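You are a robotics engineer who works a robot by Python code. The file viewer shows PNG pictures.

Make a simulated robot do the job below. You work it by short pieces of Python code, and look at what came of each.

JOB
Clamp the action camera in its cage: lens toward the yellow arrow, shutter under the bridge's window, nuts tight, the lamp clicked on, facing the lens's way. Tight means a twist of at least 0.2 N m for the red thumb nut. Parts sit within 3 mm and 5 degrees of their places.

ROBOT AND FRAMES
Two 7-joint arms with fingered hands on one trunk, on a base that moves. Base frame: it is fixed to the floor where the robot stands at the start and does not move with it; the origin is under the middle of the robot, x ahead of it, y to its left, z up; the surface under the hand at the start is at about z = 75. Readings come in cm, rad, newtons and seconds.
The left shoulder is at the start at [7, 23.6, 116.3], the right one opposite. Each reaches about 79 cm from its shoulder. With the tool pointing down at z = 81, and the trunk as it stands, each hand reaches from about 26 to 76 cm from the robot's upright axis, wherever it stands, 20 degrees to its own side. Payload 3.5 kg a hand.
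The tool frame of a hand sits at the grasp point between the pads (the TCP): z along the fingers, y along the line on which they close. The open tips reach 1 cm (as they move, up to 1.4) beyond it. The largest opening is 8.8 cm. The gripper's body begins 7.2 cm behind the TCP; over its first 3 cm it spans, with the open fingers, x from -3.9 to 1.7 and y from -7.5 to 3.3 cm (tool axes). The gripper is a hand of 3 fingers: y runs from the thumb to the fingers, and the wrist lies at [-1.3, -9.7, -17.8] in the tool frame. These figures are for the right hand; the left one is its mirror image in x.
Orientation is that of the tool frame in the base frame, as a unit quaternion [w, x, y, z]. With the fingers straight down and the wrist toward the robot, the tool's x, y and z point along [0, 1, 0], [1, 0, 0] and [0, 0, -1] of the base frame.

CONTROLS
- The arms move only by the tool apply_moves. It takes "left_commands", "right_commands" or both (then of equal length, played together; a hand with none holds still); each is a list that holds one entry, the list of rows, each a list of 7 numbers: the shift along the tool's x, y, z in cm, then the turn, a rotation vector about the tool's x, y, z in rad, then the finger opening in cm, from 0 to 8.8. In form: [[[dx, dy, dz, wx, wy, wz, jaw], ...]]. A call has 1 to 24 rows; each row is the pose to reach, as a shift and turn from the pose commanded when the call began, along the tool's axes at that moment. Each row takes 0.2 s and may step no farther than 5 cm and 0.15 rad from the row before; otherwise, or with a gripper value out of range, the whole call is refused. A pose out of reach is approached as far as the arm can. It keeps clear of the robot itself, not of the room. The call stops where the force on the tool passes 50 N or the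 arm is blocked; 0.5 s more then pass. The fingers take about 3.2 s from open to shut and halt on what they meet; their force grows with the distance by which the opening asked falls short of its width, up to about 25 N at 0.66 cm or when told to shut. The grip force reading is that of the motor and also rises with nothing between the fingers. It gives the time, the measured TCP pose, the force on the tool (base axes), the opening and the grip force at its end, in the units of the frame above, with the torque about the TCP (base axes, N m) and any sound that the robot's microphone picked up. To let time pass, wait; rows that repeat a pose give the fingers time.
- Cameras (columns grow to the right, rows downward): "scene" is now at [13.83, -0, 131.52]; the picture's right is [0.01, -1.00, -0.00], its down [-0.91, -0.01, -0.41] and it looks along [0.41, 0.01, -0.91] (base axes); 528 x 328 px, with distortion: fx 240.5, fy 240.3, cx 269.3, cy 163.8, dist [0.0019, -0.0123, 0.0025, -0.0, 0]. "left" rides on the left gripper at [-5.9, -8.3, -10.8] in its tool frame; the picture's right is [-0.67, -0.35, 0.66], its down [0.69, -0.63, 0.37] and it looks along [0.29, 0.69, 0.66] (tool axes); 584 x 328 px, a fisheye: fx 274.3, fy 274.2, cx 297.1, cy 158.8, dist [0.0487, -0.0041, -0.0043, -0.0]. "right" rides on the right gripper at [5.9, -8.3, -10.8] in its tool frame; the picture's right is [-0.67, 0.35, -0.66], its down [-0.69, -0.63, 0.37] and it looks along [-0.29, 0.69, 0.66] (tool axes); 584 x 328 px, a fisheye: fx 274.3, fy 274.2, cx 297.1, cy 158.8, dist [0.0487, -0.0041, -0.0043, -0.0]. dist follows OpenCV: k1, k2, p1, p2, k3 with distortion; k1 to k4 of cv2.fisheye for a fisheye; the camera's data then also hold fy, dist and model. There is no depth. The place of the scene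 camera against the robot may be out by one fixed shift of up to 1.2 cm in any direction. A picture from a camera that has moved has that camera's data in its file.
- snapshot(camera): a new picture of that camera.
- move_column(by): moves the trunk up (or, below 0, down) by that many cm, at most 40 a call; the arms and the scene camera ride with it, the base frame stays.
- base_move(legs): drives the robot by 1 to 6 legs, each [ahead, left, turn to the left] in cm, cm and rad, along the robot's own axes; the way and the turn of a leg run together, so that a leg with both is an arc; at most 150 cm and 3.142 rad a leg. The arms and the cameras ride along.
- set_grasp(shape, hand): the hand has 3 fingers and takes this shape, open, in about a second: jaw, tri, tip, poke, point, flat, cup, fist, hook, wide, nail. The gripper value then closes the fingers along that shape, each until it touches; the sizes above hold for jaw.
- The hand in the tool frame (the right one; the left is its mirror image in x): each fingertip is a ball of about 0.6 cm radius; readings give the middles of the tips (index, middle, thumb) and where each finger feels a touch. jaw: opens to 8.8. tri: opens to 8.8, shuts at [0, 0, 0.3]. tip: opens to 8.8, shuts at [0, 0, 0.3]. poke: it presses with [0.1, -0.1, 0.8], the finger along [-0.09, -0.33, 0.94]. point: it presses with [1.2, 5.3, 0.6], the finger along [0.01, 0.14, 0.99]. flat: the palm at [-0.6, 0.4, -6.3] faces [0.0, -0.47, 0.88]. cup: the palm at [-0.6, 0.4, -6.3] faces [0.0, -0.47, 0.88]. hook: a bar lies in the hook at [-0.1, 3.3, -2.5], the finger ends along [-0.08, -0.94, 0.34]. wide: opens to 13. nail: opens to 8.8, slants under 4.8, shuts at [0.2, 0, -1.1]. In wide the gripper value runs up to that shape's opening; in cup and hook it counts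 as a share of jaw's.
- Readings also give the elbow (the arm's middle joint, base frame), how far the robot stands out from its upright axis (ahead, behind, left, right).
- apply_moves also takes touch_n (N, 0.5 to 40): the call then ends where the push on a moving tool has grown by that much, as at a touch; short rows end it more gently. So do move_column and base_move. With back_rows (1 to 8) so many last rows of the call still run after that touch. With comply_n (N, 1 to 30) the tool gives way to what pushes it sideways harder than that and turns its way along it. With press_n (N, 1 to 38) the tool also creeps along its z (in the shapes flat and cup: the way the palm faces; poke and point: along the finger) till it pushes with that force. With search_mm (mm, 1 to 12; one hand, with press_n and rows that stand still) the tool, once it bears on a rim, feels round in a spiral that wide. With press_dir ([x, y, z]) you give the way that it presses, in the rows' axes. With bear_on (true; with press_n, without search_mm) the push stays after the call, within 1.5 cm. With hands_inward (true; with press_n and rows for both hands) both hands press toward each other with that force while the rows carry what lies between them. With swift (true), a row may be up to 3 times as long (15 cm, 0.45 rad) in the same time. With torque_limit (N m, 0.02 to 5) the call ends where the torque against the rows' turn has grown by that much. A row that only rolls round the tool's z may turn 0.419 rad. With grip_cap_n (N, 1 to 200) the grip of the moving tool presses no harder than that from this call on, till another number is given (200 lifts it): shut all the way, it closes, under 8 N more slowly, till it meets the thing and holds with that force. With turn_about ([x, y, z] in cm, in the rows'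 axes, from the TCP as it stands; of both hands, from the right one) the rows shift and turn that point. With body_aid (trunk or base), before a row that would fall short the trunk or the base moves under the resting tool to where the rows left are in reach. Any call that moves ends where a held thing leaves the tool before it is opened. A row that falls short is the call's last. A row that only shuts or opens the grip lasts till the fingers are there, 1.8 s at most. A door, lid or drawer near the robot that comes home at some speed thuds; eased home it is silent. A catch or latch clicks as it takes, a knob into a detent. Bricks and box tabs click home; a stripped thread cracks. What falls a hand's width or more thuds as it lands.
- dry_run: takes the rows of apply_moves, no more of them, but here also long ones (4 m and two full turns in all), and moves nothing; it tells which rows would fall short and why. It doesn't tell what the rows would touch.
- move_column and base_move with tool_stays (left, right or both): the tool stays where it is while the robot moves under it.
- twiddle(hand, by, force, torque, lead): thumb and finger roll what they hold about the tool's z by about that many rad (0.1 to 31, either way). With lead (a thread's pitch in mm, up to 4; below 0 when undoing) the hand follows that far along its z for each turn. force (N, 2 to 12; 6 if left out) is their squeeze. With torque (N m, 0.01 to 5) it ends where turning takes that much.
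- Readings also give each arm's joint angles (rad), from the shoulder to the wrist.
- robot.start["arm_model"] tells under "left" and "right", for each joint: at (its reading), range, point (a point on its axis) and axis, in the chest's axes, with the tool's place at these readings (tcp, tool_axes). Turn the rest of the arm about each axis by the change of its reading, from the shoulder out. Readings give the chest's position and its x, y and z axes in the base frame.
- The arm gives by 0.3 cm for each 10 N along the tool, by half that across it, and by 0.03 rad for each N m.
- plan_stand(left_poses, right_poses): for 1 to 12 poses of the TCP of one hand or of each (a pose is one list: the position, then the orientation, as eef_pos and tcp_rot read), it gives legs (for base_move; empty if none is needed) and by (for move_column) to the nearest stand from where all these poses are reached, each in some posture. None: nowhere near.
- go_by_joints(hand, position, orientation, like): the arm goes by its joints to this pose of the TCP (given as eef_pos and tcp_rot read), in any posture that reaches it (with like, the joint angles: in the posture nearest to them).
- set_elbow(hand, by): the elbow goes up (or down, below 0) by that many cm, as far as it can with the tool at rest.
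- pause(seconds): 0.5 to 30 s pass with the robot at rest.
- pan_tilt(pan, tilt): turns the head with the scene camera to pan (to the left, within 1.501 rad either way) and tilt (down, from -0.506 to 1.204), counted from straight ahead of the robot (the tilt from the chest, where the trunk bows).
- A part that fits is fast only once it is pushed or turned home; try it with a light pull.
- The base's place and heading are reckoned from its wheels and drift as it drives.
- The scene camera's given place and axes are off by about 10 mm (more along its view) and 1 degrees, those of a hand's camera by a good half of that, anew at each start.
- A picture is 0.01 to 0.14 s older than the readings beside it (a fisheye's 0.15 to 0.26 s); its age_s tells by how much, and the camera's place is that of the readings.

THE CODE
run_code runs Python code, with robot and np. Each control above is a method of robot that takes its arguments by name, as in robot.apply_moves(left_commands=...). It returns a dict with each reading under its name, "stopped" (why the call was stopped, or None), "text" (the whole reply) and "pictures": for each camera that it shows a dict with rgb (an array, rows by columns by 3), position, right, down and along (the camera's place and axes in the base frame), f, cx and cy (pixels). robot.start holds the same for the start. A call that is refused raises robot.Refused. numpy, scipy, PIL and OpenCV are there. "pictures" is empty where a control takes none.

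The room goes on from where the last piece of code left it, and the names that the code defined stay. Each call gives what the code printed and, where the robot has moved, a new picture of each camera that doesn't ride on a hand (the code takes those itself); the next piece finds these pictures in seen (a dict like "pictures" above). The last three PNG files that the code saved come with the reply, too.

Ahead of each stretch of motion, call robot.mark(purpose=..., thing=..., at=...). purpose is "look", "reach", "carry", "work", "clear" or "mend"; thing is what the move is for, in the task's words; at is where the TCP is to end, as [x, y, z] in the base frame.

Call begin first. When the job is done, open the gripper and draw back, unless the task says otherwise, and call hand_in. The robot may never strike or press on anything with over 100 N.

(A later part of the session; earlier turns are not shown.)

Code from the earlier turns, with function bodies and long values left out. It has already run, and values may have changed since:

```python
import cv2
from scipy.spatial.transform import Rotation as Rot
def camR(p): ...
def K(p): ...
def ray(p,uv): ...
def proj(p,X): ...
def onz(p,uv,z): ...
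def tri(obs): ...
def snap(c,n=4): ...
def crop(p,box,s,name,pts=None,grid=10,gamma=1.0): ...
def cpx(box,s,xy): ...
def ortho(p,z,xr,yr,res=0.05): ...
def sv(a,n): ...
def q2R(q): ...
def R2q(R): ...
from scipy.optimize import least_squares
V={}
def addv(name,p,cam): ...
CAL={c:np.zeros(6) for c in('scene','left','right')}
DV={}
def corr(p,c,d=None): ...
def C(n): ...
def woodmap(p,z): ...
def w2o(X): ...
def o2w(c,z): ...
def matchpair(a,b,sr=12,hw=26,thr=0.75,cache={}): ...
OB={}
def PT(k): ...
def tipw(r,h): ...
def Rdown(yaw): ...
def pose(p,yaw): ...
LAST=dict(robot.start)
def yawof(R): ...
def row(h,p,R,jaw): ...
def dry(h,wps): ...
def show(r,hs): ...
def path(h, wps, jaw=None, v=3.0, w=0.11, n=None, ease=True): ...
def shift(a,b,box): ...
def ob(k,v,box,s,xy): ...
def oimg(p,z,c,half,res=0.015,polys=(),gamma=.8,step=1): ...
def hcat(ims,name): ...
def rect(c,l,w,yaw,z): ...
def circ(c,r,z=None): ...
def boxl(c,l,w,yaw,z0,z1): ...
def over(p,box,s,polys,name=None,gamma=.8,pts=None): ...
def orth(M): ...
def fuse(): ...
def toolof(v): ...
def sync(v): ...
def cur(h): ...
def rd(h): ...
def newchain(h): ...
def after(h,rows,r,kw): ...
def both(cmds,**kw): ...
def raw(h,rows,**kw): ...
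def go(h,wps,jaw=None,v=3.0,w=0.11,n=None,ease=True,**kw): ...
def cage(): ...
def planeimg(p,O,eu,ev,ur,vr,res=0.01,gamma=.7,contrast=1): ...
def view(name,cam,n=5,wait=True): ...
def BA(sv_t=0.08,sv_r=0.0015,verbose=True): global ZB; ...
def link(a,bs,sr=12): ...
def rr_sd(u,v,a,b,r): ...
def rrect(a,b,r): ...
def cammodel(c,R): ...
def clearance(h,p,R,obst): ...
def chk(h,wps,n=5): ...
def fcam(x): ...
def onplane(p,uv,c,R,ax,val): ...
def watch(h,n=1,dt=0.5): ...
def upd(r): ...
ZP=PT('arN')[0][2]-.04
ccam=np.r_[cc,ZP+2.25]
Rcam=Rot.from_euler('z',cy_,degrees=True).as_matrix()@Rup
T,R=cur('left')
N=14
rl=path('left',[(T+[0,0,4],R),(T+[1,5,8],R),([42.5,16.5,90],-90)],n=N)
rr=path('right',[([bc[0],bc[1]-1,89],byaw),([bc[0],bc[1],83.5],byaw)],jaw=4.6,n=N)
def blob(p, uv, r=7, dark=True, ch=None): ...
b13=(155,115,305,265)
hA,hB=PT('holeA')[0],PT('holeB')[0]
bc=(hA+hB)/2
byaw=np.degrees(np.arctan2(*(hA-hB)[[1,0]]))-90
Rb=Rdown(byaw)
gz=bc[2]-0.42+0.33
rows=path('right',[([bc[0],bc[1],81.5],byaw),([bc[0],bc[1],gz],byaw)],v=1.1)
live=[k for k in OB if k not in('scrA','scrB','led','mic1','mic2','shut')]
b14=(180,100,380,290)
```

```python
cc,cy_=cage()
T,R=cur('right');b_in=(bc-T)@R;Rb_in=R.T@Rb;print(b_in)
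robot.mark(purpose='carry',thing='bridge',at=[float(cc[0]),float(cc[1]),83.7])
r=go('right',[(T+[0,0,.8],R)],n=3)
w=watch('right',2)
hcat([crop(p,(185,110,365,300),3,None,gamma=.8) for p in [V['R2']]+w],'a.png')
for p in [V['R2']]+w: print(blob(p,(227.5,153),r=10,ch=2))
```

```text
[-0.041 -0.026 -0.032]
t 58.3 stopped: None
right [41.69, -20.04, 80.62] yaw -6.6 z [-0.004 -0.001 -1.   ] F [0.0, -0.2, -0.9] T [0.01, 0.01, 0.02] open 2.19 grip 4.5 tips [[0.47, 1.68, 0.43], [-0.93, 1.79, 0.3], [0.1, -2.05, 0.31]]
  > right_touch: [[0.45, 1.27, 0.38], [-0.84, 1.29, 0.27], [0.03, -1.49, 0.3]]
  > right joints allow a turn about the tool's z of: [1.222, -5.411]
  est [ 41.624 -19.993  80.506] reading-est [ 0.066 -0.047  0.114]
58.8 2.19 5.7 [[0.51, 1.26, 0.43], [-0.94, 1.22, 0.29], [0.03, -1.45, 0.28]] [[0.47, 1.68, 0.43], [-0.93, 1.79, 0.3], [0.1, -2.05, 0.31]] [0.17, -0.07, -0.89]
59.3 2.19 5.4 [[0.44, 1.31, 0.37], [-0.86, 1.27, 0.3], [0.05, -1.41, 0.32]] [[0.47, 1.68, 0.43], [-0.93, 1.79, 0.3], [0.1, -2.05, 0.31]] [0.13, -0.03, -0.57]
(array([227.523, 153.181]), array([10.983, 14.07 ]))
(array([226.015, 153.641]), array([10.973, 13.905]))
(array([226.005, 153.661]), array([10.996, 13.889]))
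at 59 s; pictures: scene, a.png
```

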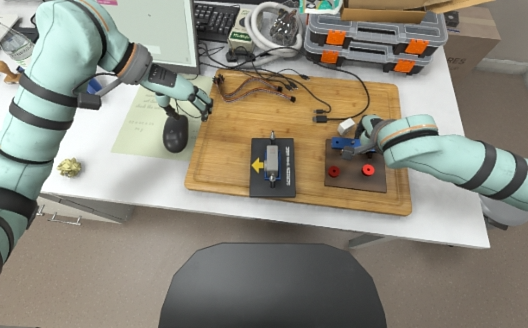

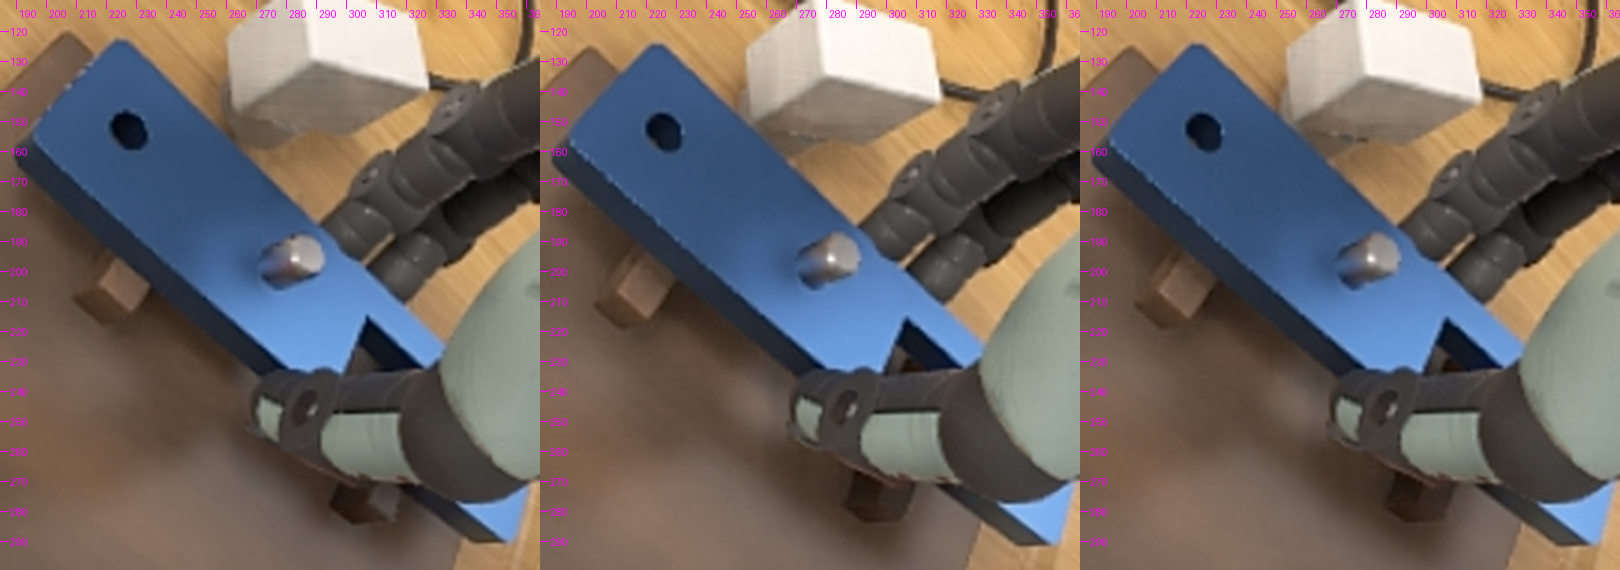

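```python
ty=90+cy_;Rt=Rdown(ty)@Rb_in.T;t=np.r_[cc,0]-Rt@b_in
r=go('right',[([41,-19,83.5],byaw+6),([38.5,-9,87.3],55),([t[0],t[1]-.8,87.3],ty-2),([t[0],t[1],86.5],Rt)],v=2.0,w=0.10)
view('R3','right');view('L16','left',wait=False);view('S16','scene',wait=False)
link('R3',['L1','L2','L6','L15','S0']);link('L16',['L15','L6']);link('S16',['S0']);BA();sync('R3')
fixed=['postF','postN','shF','shN','frNL','frNR','frFL','frFR','arN','arT','arF','plFL']
def bridgemodel(c,R):
    L=[rect((0,0),12.4,2.8,0,0),rect((0,0),12.4,2.8,0,.8),circ([5,0,0],.35),circ([-5,0,0],.35),circ([1.5,0,-.8],.3)]
    return [c+l@R.T for l in L]
T,R=cur('right');bm=bridgemodel(T+R@b_in,R@Rb_in)
over(C('R3'),(120,80,400,328),5,bm,'a.png',pts=[PT(k)[0] for k in fixed])
over(C('L16'),(240,0,400,150),8,bm,'b.png',pts=[PT(k)[0] for k in fixed])
over(C('S16'),(235,110,315,200),12,bm,'c.png',pts=[PT(k)[0] for k in fixed])
print(blob(V['R3'],(227.5,153),r=10,ch=2))
```

```text
t 64.1 stopped: None
right [36.95, 0.08, 86.6] yaw 90.0 z [ 0.01  -0.004 -1.   ] F [1.0, -0.7, -1.3] T [-0.02, -0.01, -0.01] open 2.19 grip 4.8 tips [[0.47, 1.68, 0.43], [-0.93, 1.79, 0.3], [0.1, -2.05, 0.31]]
  > right_touch: [[0.55, 1.33, 0.31], [-0.91, 1.34, 0.33], [0.0, -1.55, 0.24]]
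  > right joints allow a turn about the tool's z of: [1.571, -4.363]
  est [36.954  0.012 86.5  ] reading-est [-0.004  0.068  0.1  ]
R3 cam-derived tcp [37.059 -0.036 86.541] read [36.96  0.07 86.6 ] F [-0.2, -0.47, -0.39] open 2.19 5.1
L16 cam-derived tcp [42.526 16.613 90.067] read [42.35 16.66 90.14] F [-0.17, 0.0, 0.43] open 3.97 0.0
R3 L1 1; R3 L2 1; R3 L6 5; R3 L15 5; R3 S0 2; 
L16 L15 24; L16 L6 10; 
S16 S0 34; 
scene [0.066 0.039 1.761] [-0.541 -0.224  0.326] sd [0.134 0.135 0.122]
left [-0.169  0.152 -0.804] [ 0.313 -0.214  0.082] sd [0.043 0.042 0.068]
right [-0.239 -0.313 -0.107] [-0.103  0.278 -0.059] sd [0.08  0.072 0.084]
ZB 76.75 0.07 rms [(1516, 0.95, 0.16), (435, 0.38, 0.22), (12, 0.49, 0.48), (198, 0.4, 0.18)]
{'L14': [-0.0, 0.0, -0.0], 'S14': [-0.02, -0.0, -0.01], 'R1': [-0.03, 0.02, 0.02], 'L15': [-0.01, -0.04, 0.06], 'S15': [0.0, 0.0, 0.01], 'R2': [-0.03, -0.04, 0.0], 'R3': [0.03, 0.0, -0.05], 'L16': [0.01, -0.01, 0.04], 'S16': [0.01, 0.01, -0.01]}
sync right [36.994 -0.043 86.569] yaw 89.93 [ 0.006 -0.003 -1.   ]
(array([226.173, 153.511]), array([11.114, 14.252]))
at 65 s; pictures: scene, a.png, b.png, c.png
```

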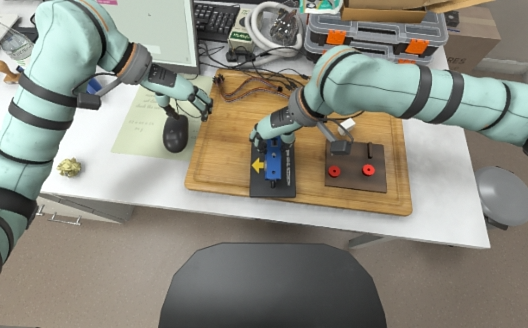

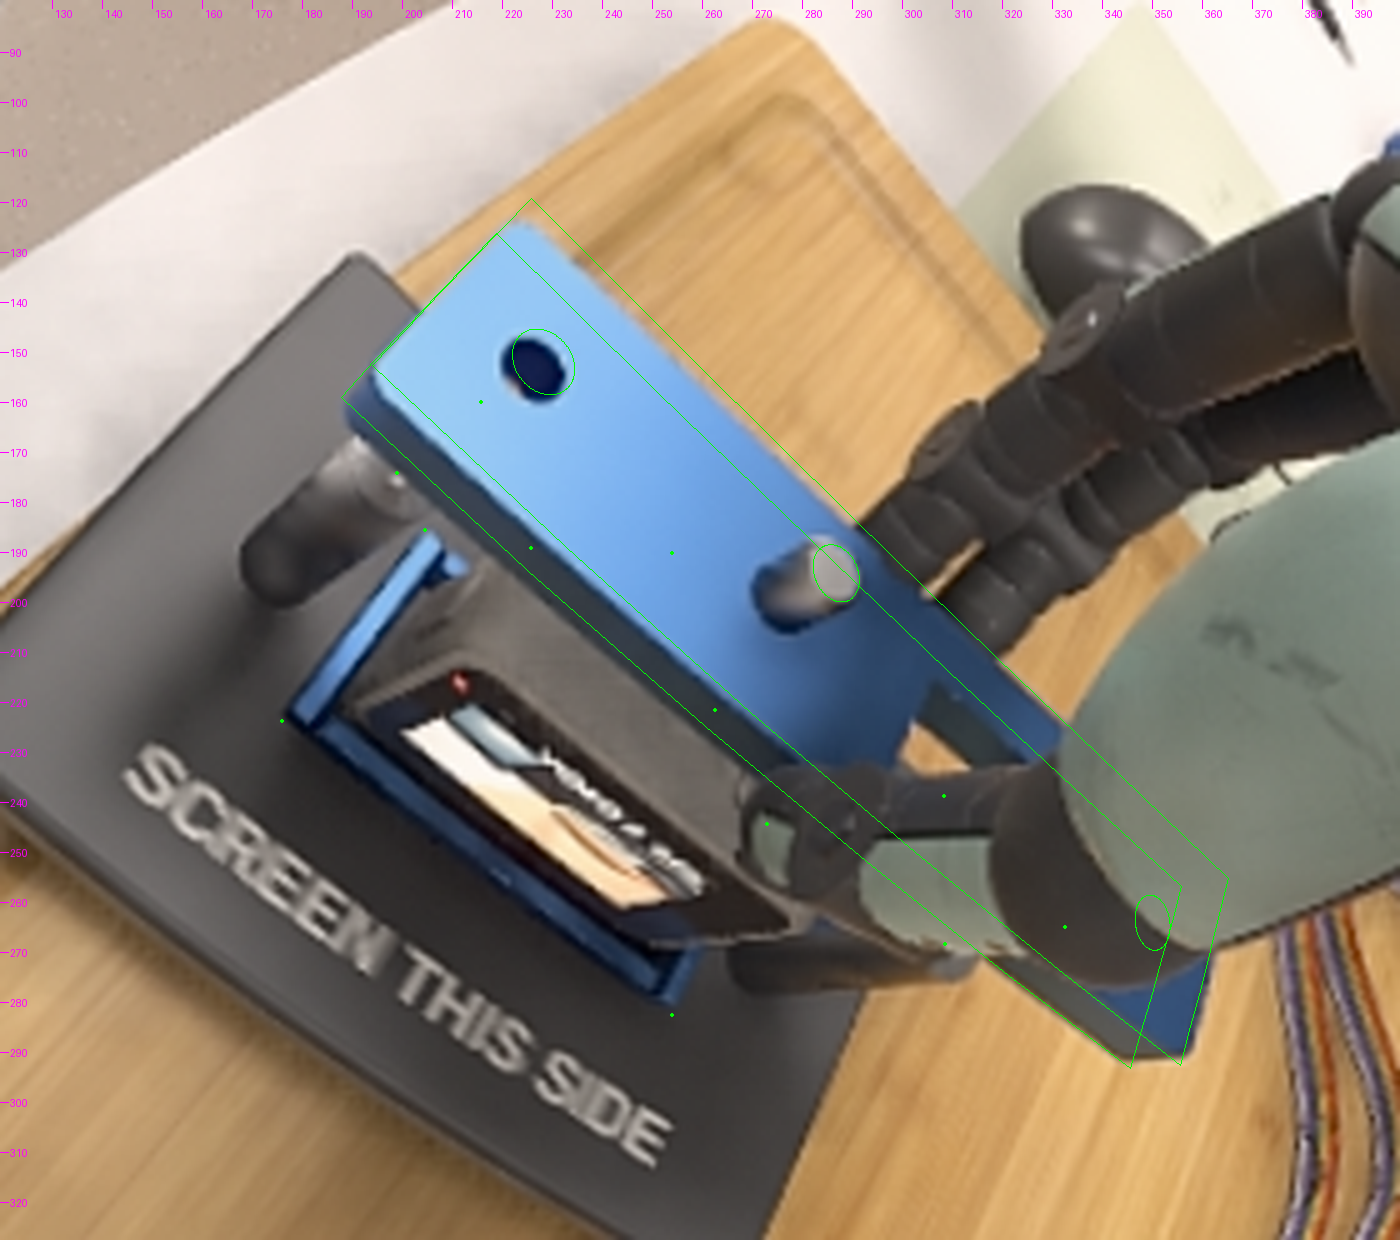

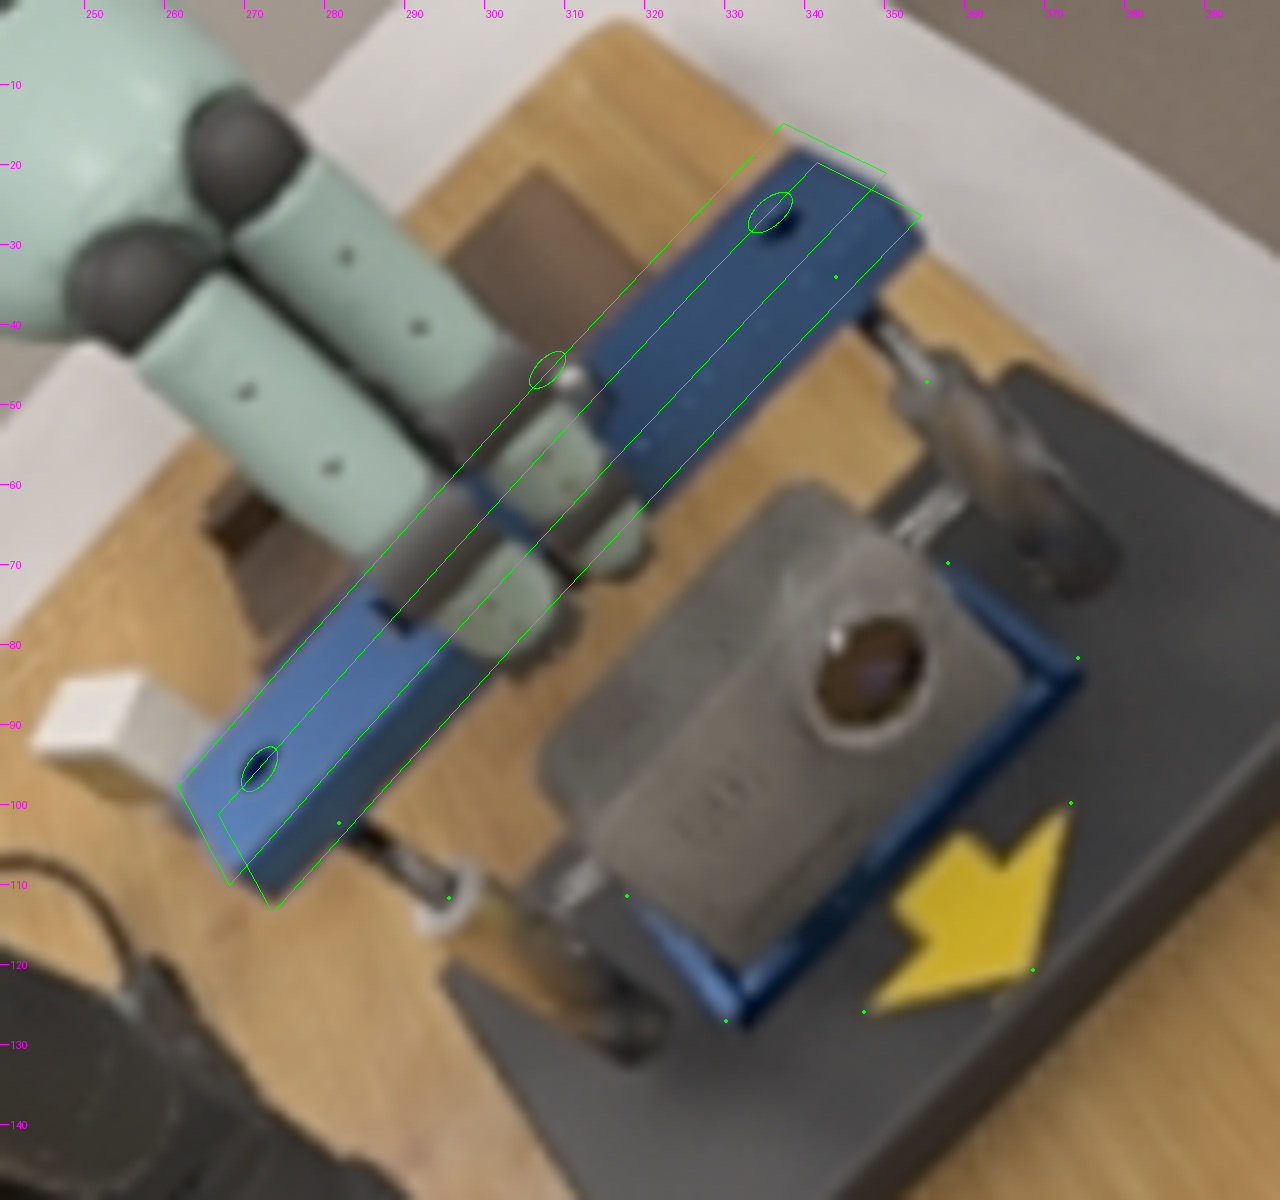

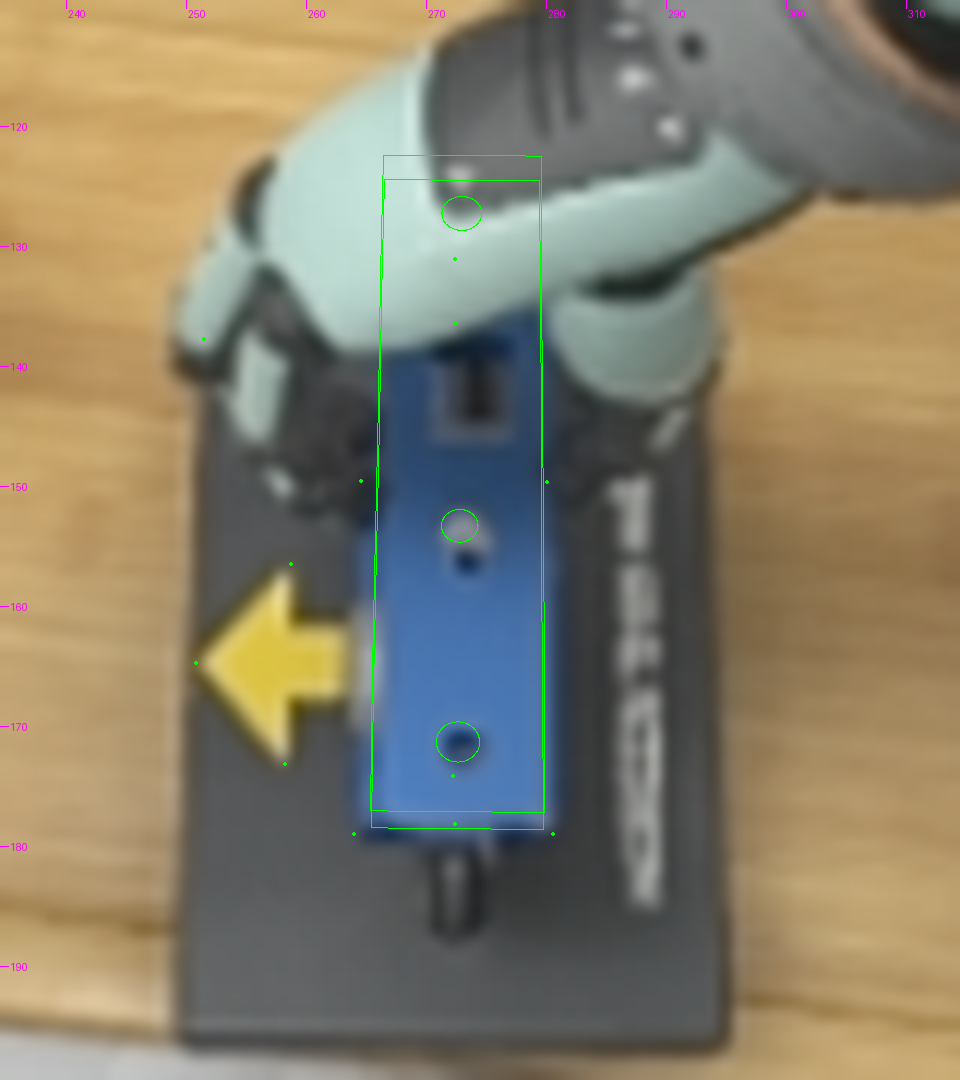

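```python
hcat([crop(V[v],(325,260,375,300),14,None,gamma=.7,grid=5) for v in('R2','R3')],'a.png')
hcat([crop(V[v],(265,180,335,240),10,None,gamma=.6,grid=5) for v in('R2','R3')],'b.png')
oa={'R3':blob(V['R3'],(226,153.5),r=10)[0],'L16':blob(V['L16'],(336.5,27),r=4)[0],'S16':blob(V['S16'],(272.8,171.2),r=3)[0]}
ob_={'L16':blob(V['L16'],(271.8,95.3),r=4)[0]}
print(oa,ob_,tri([(C(v),u) for v,u in oa.items()]))
for k in('postF','shF','postN','shN'):print(k,PT(k)[0])
hcat([oimg(C(v),ZP+.02,(37,-3),(8,2.5),res=.02) for v in('R3','L1','L5','L7','R1')],'c.png')
```

```text
{'R3': array([226.173, 153.511]), 'L16': array([337.389,  27.879]), 'S16': array([273.069, 171.805])} {'L16': array([271.734,  95.286])} (array([32.038, -0.081, 86.311]), [array([-0.6,  0.7]), array([-0.3, -0.2]), array([-0.3,  0. ])])
postF [41.996  0.026 85.163]
shF [41.985 -0.003 82.891]
postN [31.968  0.013 85.211]
shN [31.986 -0.022 82.924]
at 65 s; pictures: a.png, b.png, c.png
```

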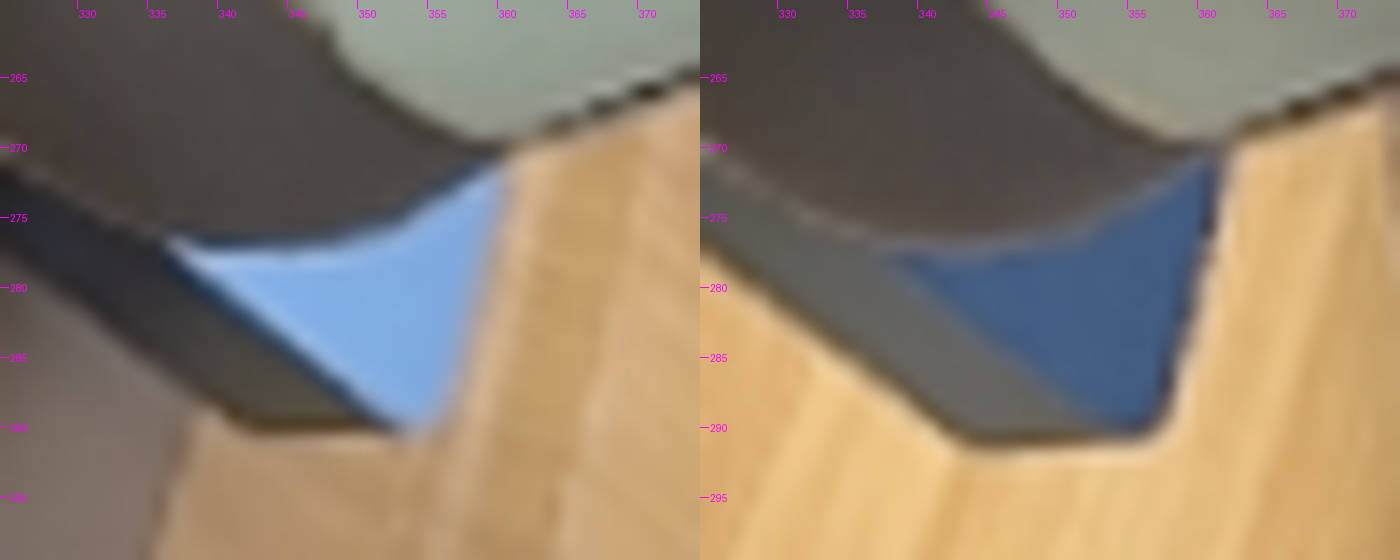

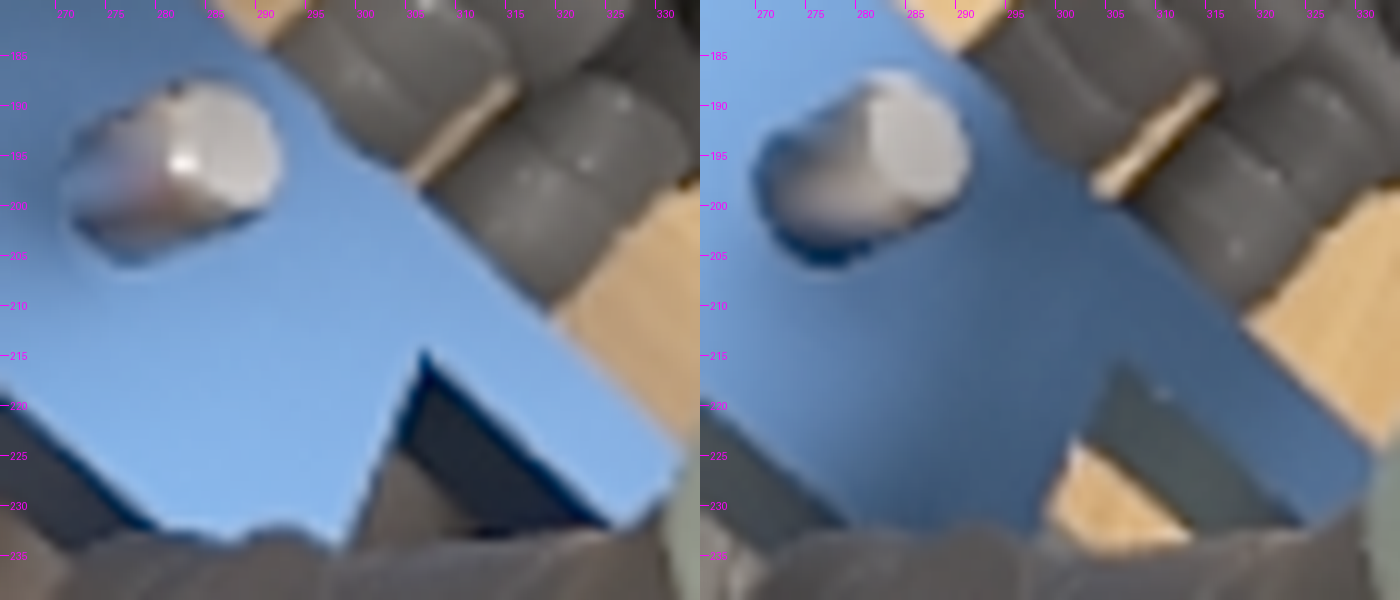

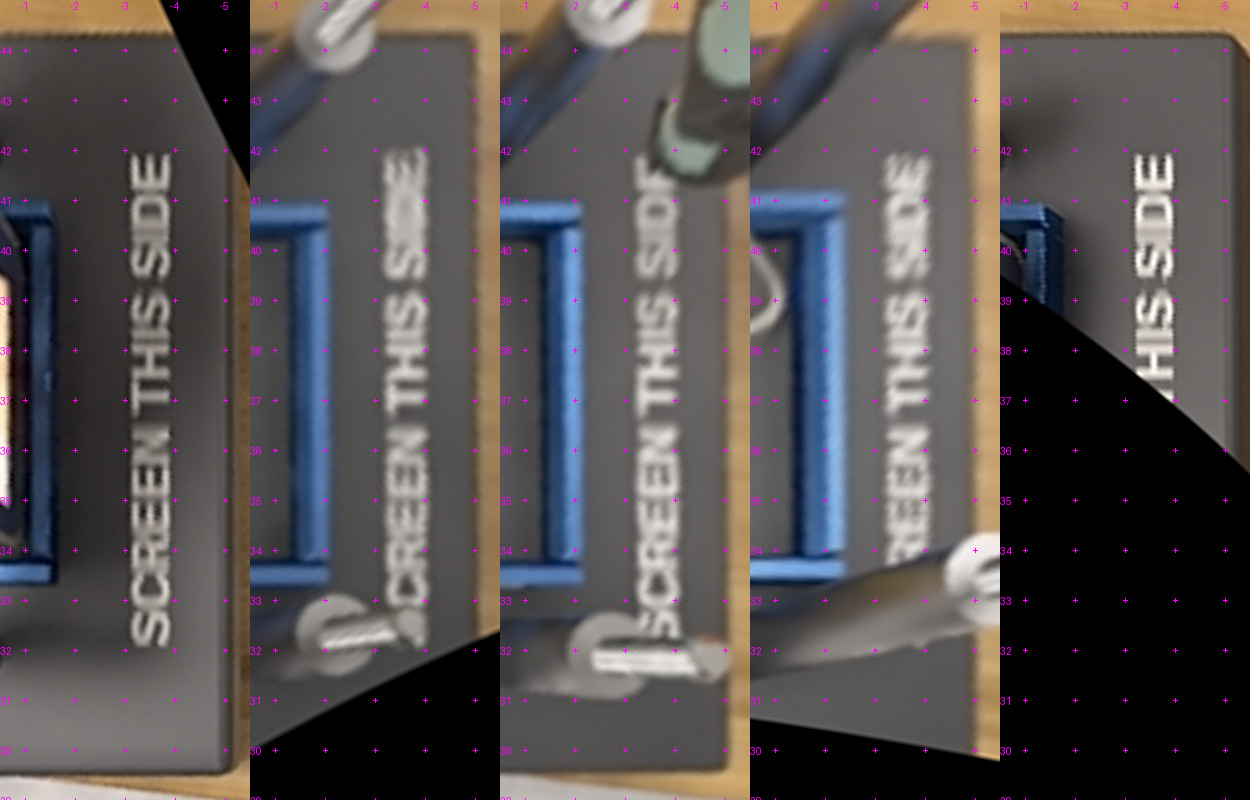

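```python
ZT=ZP+.07
def tgray(p,c,h,res=.02):
    o=ortho(p,ZT,(c[0]-h[0],c[0]+h[0]+1e-6),(c[1]-h[1],c[1]+h[1]+1e-6),res).mean(2);return cv2.GaussianBlur(o,(0,0),2)
TX={ 'tx%d'%i:(x,-3.55) for i,x in enumerate((32.6,34.3,36.5,39.2,41.4))}
TT={k:tgray(C('R3'),c,(.8,.56)) for k,c in TX.items()}
for k,c in TX.items(): OB[k]={'R3':proj(C('R3'),[*c,ZT])}
def textlink(v,thr=.8):
    o=[]
    for k,c in TX.items():
        r=cv2.matchTemplate(tgray(C(v),c,(1.1,.86)),TT[k],cv2.TM_CCOEFF_NORMED);_,mx,_,(i,j)=cv2.minMaxLoc(r)
        if not(mx>thr) or i in(0,r.shape[1]-1) or j in(0,r.shape[0]-1): continue
        di=0.5*(r[j,i-1]-r[j,i+1])/(r[j,i-1]-2*r[j,i]+r[j,i+1]);dj=0.5*(r[j-1,i]-r[j+1,i])/(r[j-1,i]-2*r[j,i]+r[j+1,i])
        d=np.array([15-j-dj,15-i-di])*.02;OB[k][v]=proj(C(v),[c[0]+d[0],c[1]+d[1],ZT]);o.append((k,round(mx,2),d.round(2).tolist()))
    print(v,o)
for v in('L1','L2','L4','L5','L7','L8','R1','R2','L6'): textlink(v,.85)
b15=(240,0,400,150)
for k,xy in {'shF':(449,899),'arN':(1072,803),'arT':(1035,972),'arF':(866,1012)}.items(): ob(k,'L16',b15,8,xy)
for k,xy in {'postN':(877,247),'postF':(436,720),'shF':(534,788)}.items(): ob(k,'L15',(220,0,420,170),7,xy)
BA();sync('R3')
for k in list(TX)+['postF','shF','postN','shN']: print(k,*PT(k))
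hA,hB=PT('holeA')[0],PT('holeB')[0];bc=(hA+hB)/2
f2={'A':((227.523,153.181),0,(226.173,153.511)),'st':((287.1,193.9),-.82,(286.2,193.4)),'w':((307.0,214.4),0,(306.6,215.0)),'c1':((355.6,290.3),0,(357.0,291.0)),'c2':((342.2,290.6),.8,(343.7,291.6))}
MP={k:onplane(C('R2'),np.array(a),bc,Rb,2,z) for k,(a,z,b) in f2.items()};print(MP)
offA=MP['A']-[5,0,0];MP={k:v-offA*(v[0]+6)/11 for k,v in MP.items()}
obsb=[('R3',MP[k],f2[k][2],.3 if k=='A' else .5) for k in f2]+[('L16',[5,0,0],oa['L16'],.3),('L16',[-5,0,0],ob_['L16'],.3),('S16',[5,0,0],oa['S16'],.3)]
T,R=cur('right')
def fb(x): 
    Rr=Rot.from_rotvec(x[3:]).as_matrix()@R@Rb_in;c=T+R@b_in+x[:3]
    return np.concatenate([(proj(C(v),c+Rr@np.array(X))-uv)/s for v,X,uv,s in obsb])
s=least_squares(fb,np.zeros(6));print(s.x[:3],np.degrees(s.x[3:]),s.fun.round(1))
Rr=Rot.from_rotvec(s.x[3:]).as_matrix()@R@Rb_in;cb=T+R@b_in+s.x[:3]
print('holes, underside',cb+Rr@[5,0,.8],cb+Rr@[-5,0,.8])
```

```text
L1 [('tx1', 0.88, [-0.009999999776482582, -0.07000000029802322]), ('tx2', 0.95, [-0.009999999776482582, -0.05999999865889549]), ('tx3', 0.93, [-0.009999999776482582, -0.05999999865889549]), ('tx4', 0.86, [0.009999999776482582, -0.05999999865889549])]
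L2 [('tx2', 0.95, [-0.009999999776482582, -0.07000000029802322]), ('tx3', 0.94, [-0.019999999552965164, -0.07000000029802322]), ('tx4', 0.93, [-0.019999999552965164, -0.05999999865889549])]
L4 [('tx1', 0.88, [-0.0, -0.07000000029802322]), ('tx2', 0.95, [0.0, -0.05999999865889549]), ('tx3', 0.91, [0.0, -0.07000000029802322]), ('tx4', 0.93, [-0.0, -0.07000000029802322])]
L5 [('tx1', 0.88, [0.009999999776482582, -0.09000000357627869]), ('tx2', 0.95, [0.009999999776482582, -0.07000000029802322]), ('tx3', 0.92, [0.009999999776482582, -0.07999999821186066])]
L7 [('tx2', 0.94, [-0.019999999552965164, -0.05999999865889549]), ('tx3', 0.88, [-0.019999999552965164, -0.05999999865889549]), ('tx4', 0.89, [-0.019999999552965164, -0.05999999865889549])]
L8 [('tx2', 0.96, [-0.0, -0.03999999910593033]), ('tx3', 0.92, [-0.009999999776482582, -0.05000000074505806]), ('tx4', 0.91, [-0.009999999776482582, -0.05000000074505806])]
R1 [('tx3', 0.98, [-0.0, -0.09000000357627869]), ('tx4', 0.99, [0.0, -0.07999999821186066])]
R2 [('tx3', 0.95, [0.029999999329447746, -0.07000000029802322]), ('tx4', 0.99, [0.019999999552965164, -0.07000000029802322])]
L6 []
scene [0.047 0.069 1.767] [-0.518 -0.219  0.345] sd [0.131 0.134 0.12 ]
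left [-0.167  0.157 -0.812] [ 0.327 -0.213  0.093] sd [0.043 0.042 0.067]
right [-0.268 -0.305 -0.154] [-0.094  0.322 -0.045] sd [0.073 0.069 0.073]
ZB 76.76 0.07 rms [(1516, 0.95, 0.16), (540, 0.36, 0.18), (12, 0.51, 0.49), (198, 0.41, 0.18)]
{'L14': [-0.0, 0.0, -0.0], 'S14': [-0.02, -0.0, -0.01], 'R1': [-0.03, 0.01, 0.03], 'L15': [-0.02, -0.04, 0.06], 'S15': [0.0, 0.0, 0.01], 'R2': [-0.04, -0.04, 0.02], 'R3': [0.03, 0.01, -0.09], 'L16': [0.0, -0.02, 0.04], 'S16': [0.01, 0.01, -0.01]}
sync right [36.992 -0.068 86.595] yaw 89.93 [ 0.006 -0.003 -1.   ]
tx0 [ 28.54  -13.21  116.929] [array([117.5, -63.2])]
tx1 [34.285 -3.603 78.424] [array([0.1, 0. ]), array([-0. , -0.1]), array([-0., -0.]), array([0.2, 0. ])]
tx2 [36.486 -3.602 78.412] [array([-0.,  0.]), array([-0. , -0.1]), array([-0.1,  0. ]), array([ 0.1, -0. ]), array([ 0.1, -0. ]), array([-0. , -0.1]), array([0.1, 0. ])]
tx3 [39.189 -3.611 78.409] [array([-0.1,  0.1]), array([-0.1, -0.1]), array([-0.1, -0. ]), array([ 0., -0.]), array([0.1, 0. ]), array([-0. , -0.1]), array([ 0.1, -0. ]), array([ 0. , -0.1]), array([-0.3,  0.3])]
tx4 [41.389 -3.606 78.41 ] [array([-0.1,  0. ]), array([0.1, 0. ]), array([-0.1, -0. ]), array([0. , 0.1]), array([-0.1, -0.1]), array([ 0., -0.]), array([-0. , -0.1]), array([-0. ,  0.1])]
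postF [41.981  0.04  85.184] [array([ 0.2, -0.3]), array([-0.5,  0.1]), array([0.3, 0.3]), array([0. , 0.2]), array([-0.1, -0. ]), array([ 0.2, -0.4]), array([0.4, 0. ]), array([0.3, 0.2])]
shF [41.98   0.006 82.892] [array([0.1, 0.2]), array([-0.2, -0.3]), array([-0. ,  0.2]), array([-0. ,  0.3]), array([ 0. , -0.1]), array([0.3, 0. ]), array([ 0. , -0.1]), array([ 0.1, -0.1])]
postN [31.961  0.012 85.177] [array([0. , 0.4]), array([0.1, 0.1]), array([ 0.1, -0. ]), array([-0.3,  0.1]), array([-0. ,  0.4]), array([0. , 0.4]), array([-0.2, -0.3])]
shN [31.977 -0.007 82.925] [array([-0.2,  0.1]), array([ 0.1, -0.1]), array([-0.2, -0.3]), array([ 0.1, -0.1]), array([0.5, 0.1]), array([0.1, 0. ]), array([ 0.1, -0.2])]
{'A': array([ 4.991, -0.062,  0.   ]), 'st': array([ 1.511,  0.038, -0.82 ]), 'w': array([-0.582,  0.623,  0.   ]), 'c1': array([-6.125, -1.227,  0.   ]), 'c2': array([-5.815, -1.354,  0.8  ])}
[ 0.012 -0.037 -0.13 ] [-2.895 -1.761 -0.725] [ 1.4  1.3 -1.3 -0.8 -1.8 -1.  -0.4 -0.9 -0.6 -0.1 -0.9 -0.2 -1.5 -1.  -1.  -0.3]
holes, underside [32.076 -0.101 85.519] [42.069 -0.242 85.879]
at 65 s; pictures: none, as the robot has not moved
```

```python
OB.pop('tx0');TX.pop('tx0')
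cc,cy_=cage();T,R=cur('right')
x=s.x.copy();x[3]*=.6
Rr=Rot.from_rotvec(x[3:]).as_matrix()@R@Rb_in;b_in2=(cb-T)@R;Rb_in2=R.T@Rr
Rt=Rdown(90+cy_)@Rb_in2.T
def btcp(ztop): return np.r_[cc,ztop]-Rt@b_in2
print(btcp(85.85),yawof(Rt),Rt[:,2])
r=go('right',[(btcp(86.3),Rt),(btcp(85.8),Rt)],v=.15,w=.02,touch_n=3)
def bview(n):
    global T,R
    view('R%d'%n,'right');l=corr(snap('left'),CAL['left'],DV['L16']);l.update({k:C('L16')[k] for k in('position','right','down','along')});textlink('R%d'%n);link('R%d'%n,['R3','L6']);BA(verbose=False);sync('R%d'%n)
    T,R=cur('right');bm=bridgemodel(T+R@b_in2,R@Rb_in2)
    over(C('R%d'%n),(140,90,380,310),5,bm,'a.png',pts=[PT(k)[0] for k in fixed[:4]])
    over(l,b15,8,bm[2:],'b.png',pts=[PT(k)[0] for k in fixed[:4]]);print(blob(V['R%d'%n],(226,153.5),r=10),LAST.get('right_touch'));return l
l=bview(4)
```

```text
[36.925  0.072 85.952] 90.88566077741095 [-0.03   0.026 -0.999]
t 66.5 stopped: None
right [37.0, 0.23, 85.92] yaw 90.8 z [-0.034  0.022 -0.999] F [0.4, 0.0, -0.9] T [-0.01, -0.01, -0.02] open 2.19 grip 4.7 tips [[0.47, 1.68, 0.43], [-0.93, 1.79, 0.3], [0.1, -2.05, 0.31]]
  > right_touch: [[0.51, 1.33, 0.44], [-0.85, 1.3, 0.24], [-0.07, -1.48, 0.3]]
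  > right joints allow a turn about the tool's z of: [1.745, -4.189]
  est [36.925  0.072 85.902] reading-est [0.075 0.158 0.018]
R4 cam-derived tcp [36.87   0.064 85.829] read [37.    0.23 85.92] F [0.45, -0.17, -0.47] open 2.19 5.4
R4 [('tx1', 0.99, [0.03999999910593033, -0.07999999821186066]), ('tx2', 0.99, [0.03999999910593033, -0.07999999821186066]), ('tx3', 0.99, [0.03999999910593033, -0.07000000029802322]), ('tx4', 0.99, [0.05000000074505806, -0.07000000029802322])]
R4 R3 5; R4 L6 2; 
sync right [36.882  0.129 85.87 ] yaw 90.90 [-0.031  0.023 -0.999]
(array([226.45 , 153.181]), array([10.989, 14.012])) [[0.48, 1.24, 0.43], [-0.87, 1.25, 0.3], [-0.04, -1.55, 0.29]]
at 67 s; pictures: scene, a.png, b.png
```

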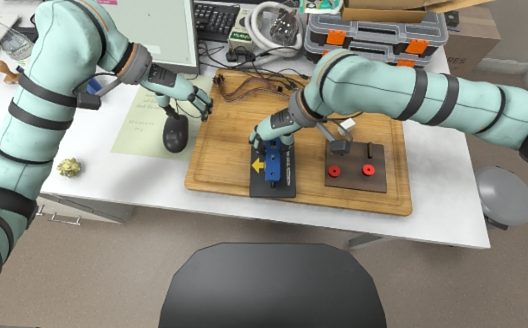

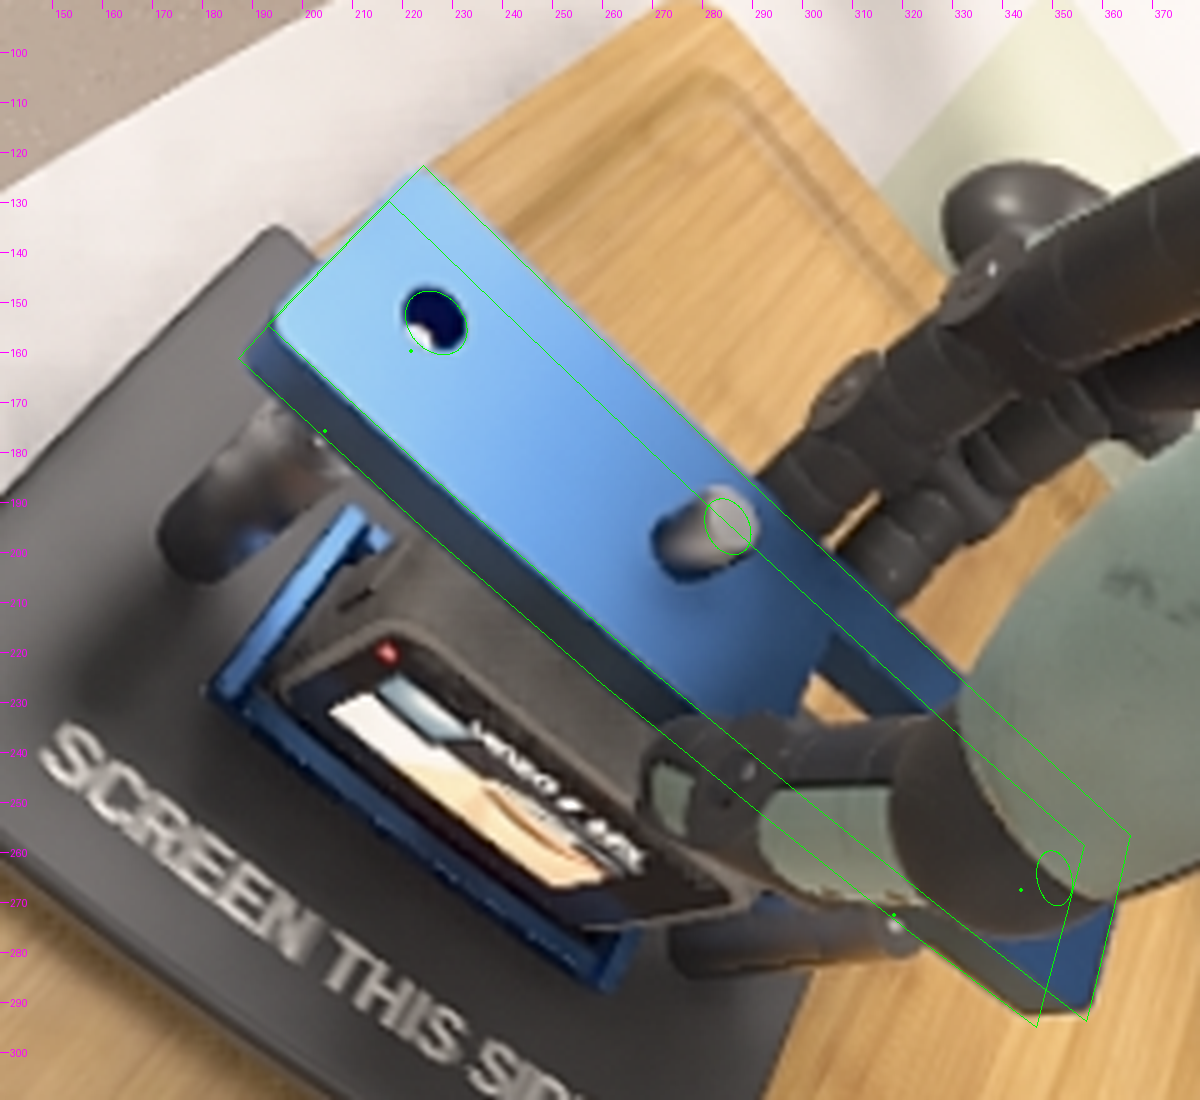

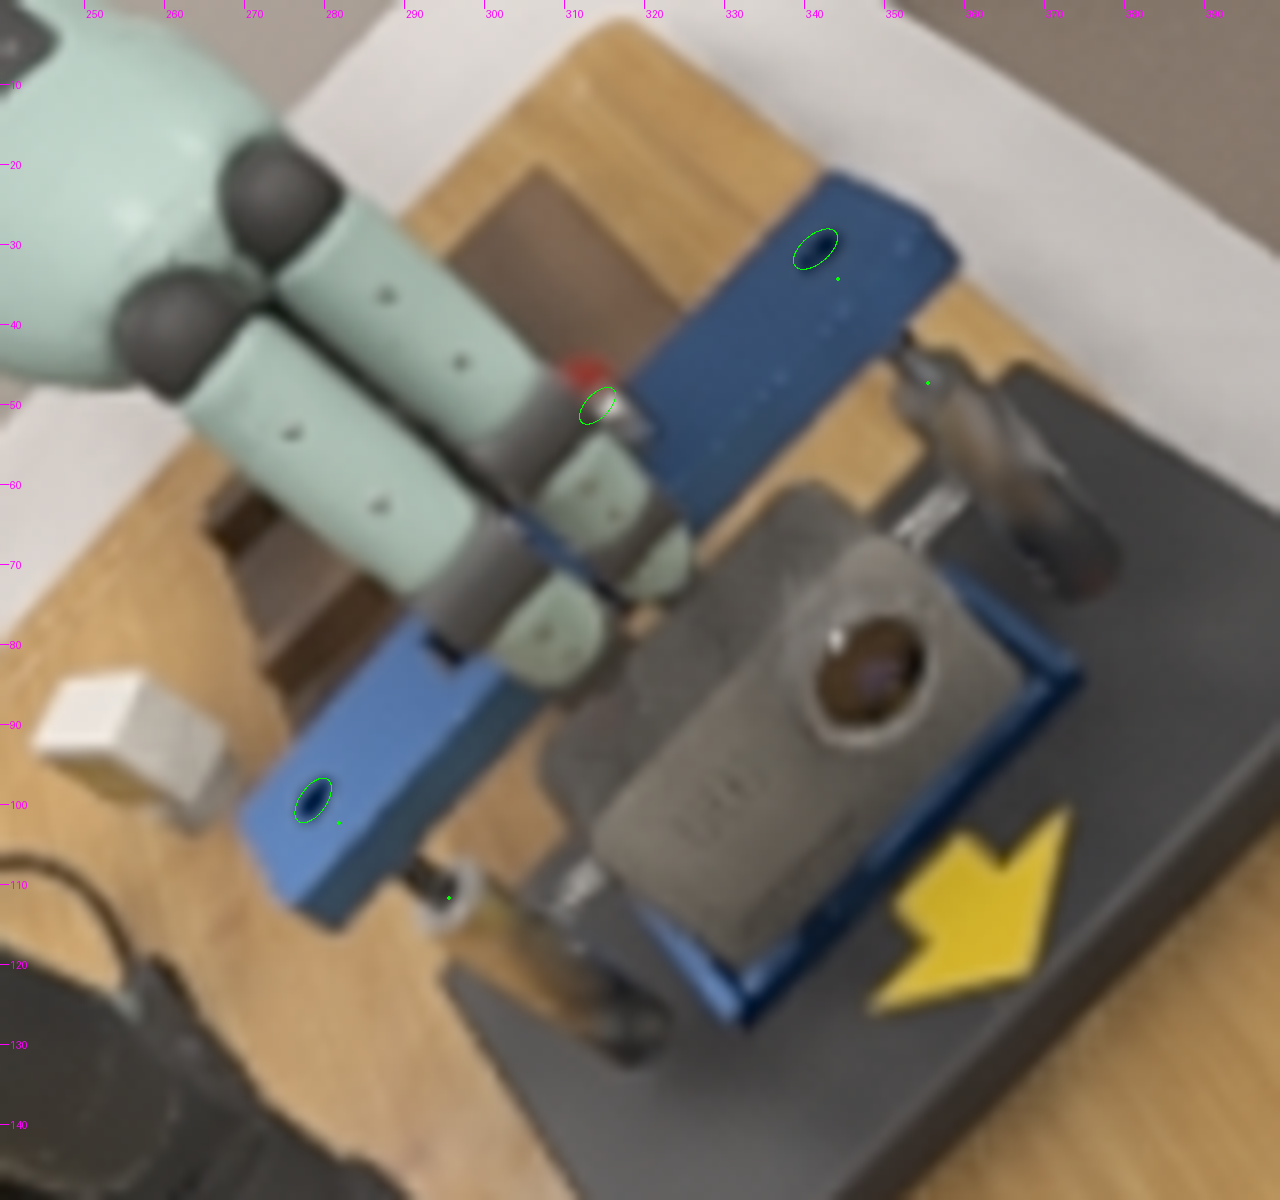

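```python
r=go('right',[(btcp(85.2),Rt),(btcp(83.4),Rt)],n=11,ease=False,touch_n=3)
l=bview(5)
```

```text
t 69.8 stopped: stopped in row 11 (right hand): the force on the tool changed by as much as was asked; the commanded pose now lies on the row's line, as far along as the tool got
right [36.94, 0.16, 84.08] yaw 90.9 z [-0.03   0.03  -0.999] F [0.7, 0.2, 0.0] T [-0.04, 0.0, -0.01] open 2.18 grip 4.8 tips [[0.47, 1.68, 0.43], [-0.93, 1.79, 0.3], [0.1, -2.05, 0.31]]
  > right_touch: [[0.47, 1.32, 0.43], [-0.92, 1.29, 0.25], [-0.03, -1.49, 0.38]]
  > right joints allow a turn about the tool's z of: [1.92, -4.189]
  > stopped in row 11 (right hand): the force on the tool changed by as much as was asked; the commanded pose now lies on the row's line, as far along as the tool got
R5 cam-derived tcp [37.014 -0.011 83.864] read [36.94  0.11 84.06] F [0.19, 0.08, 1.13] open 2.18 5.2
R5 [('tx1', 0.98, [0.05000000074505806, -0.019999999552965164]), ('tx2', 0.98, [0.05999999865889549, -0.019999999552965164]), ('tx3', 0.99, [0.07999999821186066, -0.019999999552965164]), ('tx4', 0.99, [0.10000000149011612, -0.019999999552965164])]
R5 R3 5; R5 L6 4; 
sync right [36.949  0.038 83.926] yaw 90.90 [-0.033  0.031 -0.999]
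(array([229.238, 150.889]), array([15.217, 19.079])) [[0.5, 1.36, 0.39], [-0.84, 1.37, 0.3], [0.0, -1.47, 0.25]]
at 70 s; pictures: scene, a.png, b.png
```

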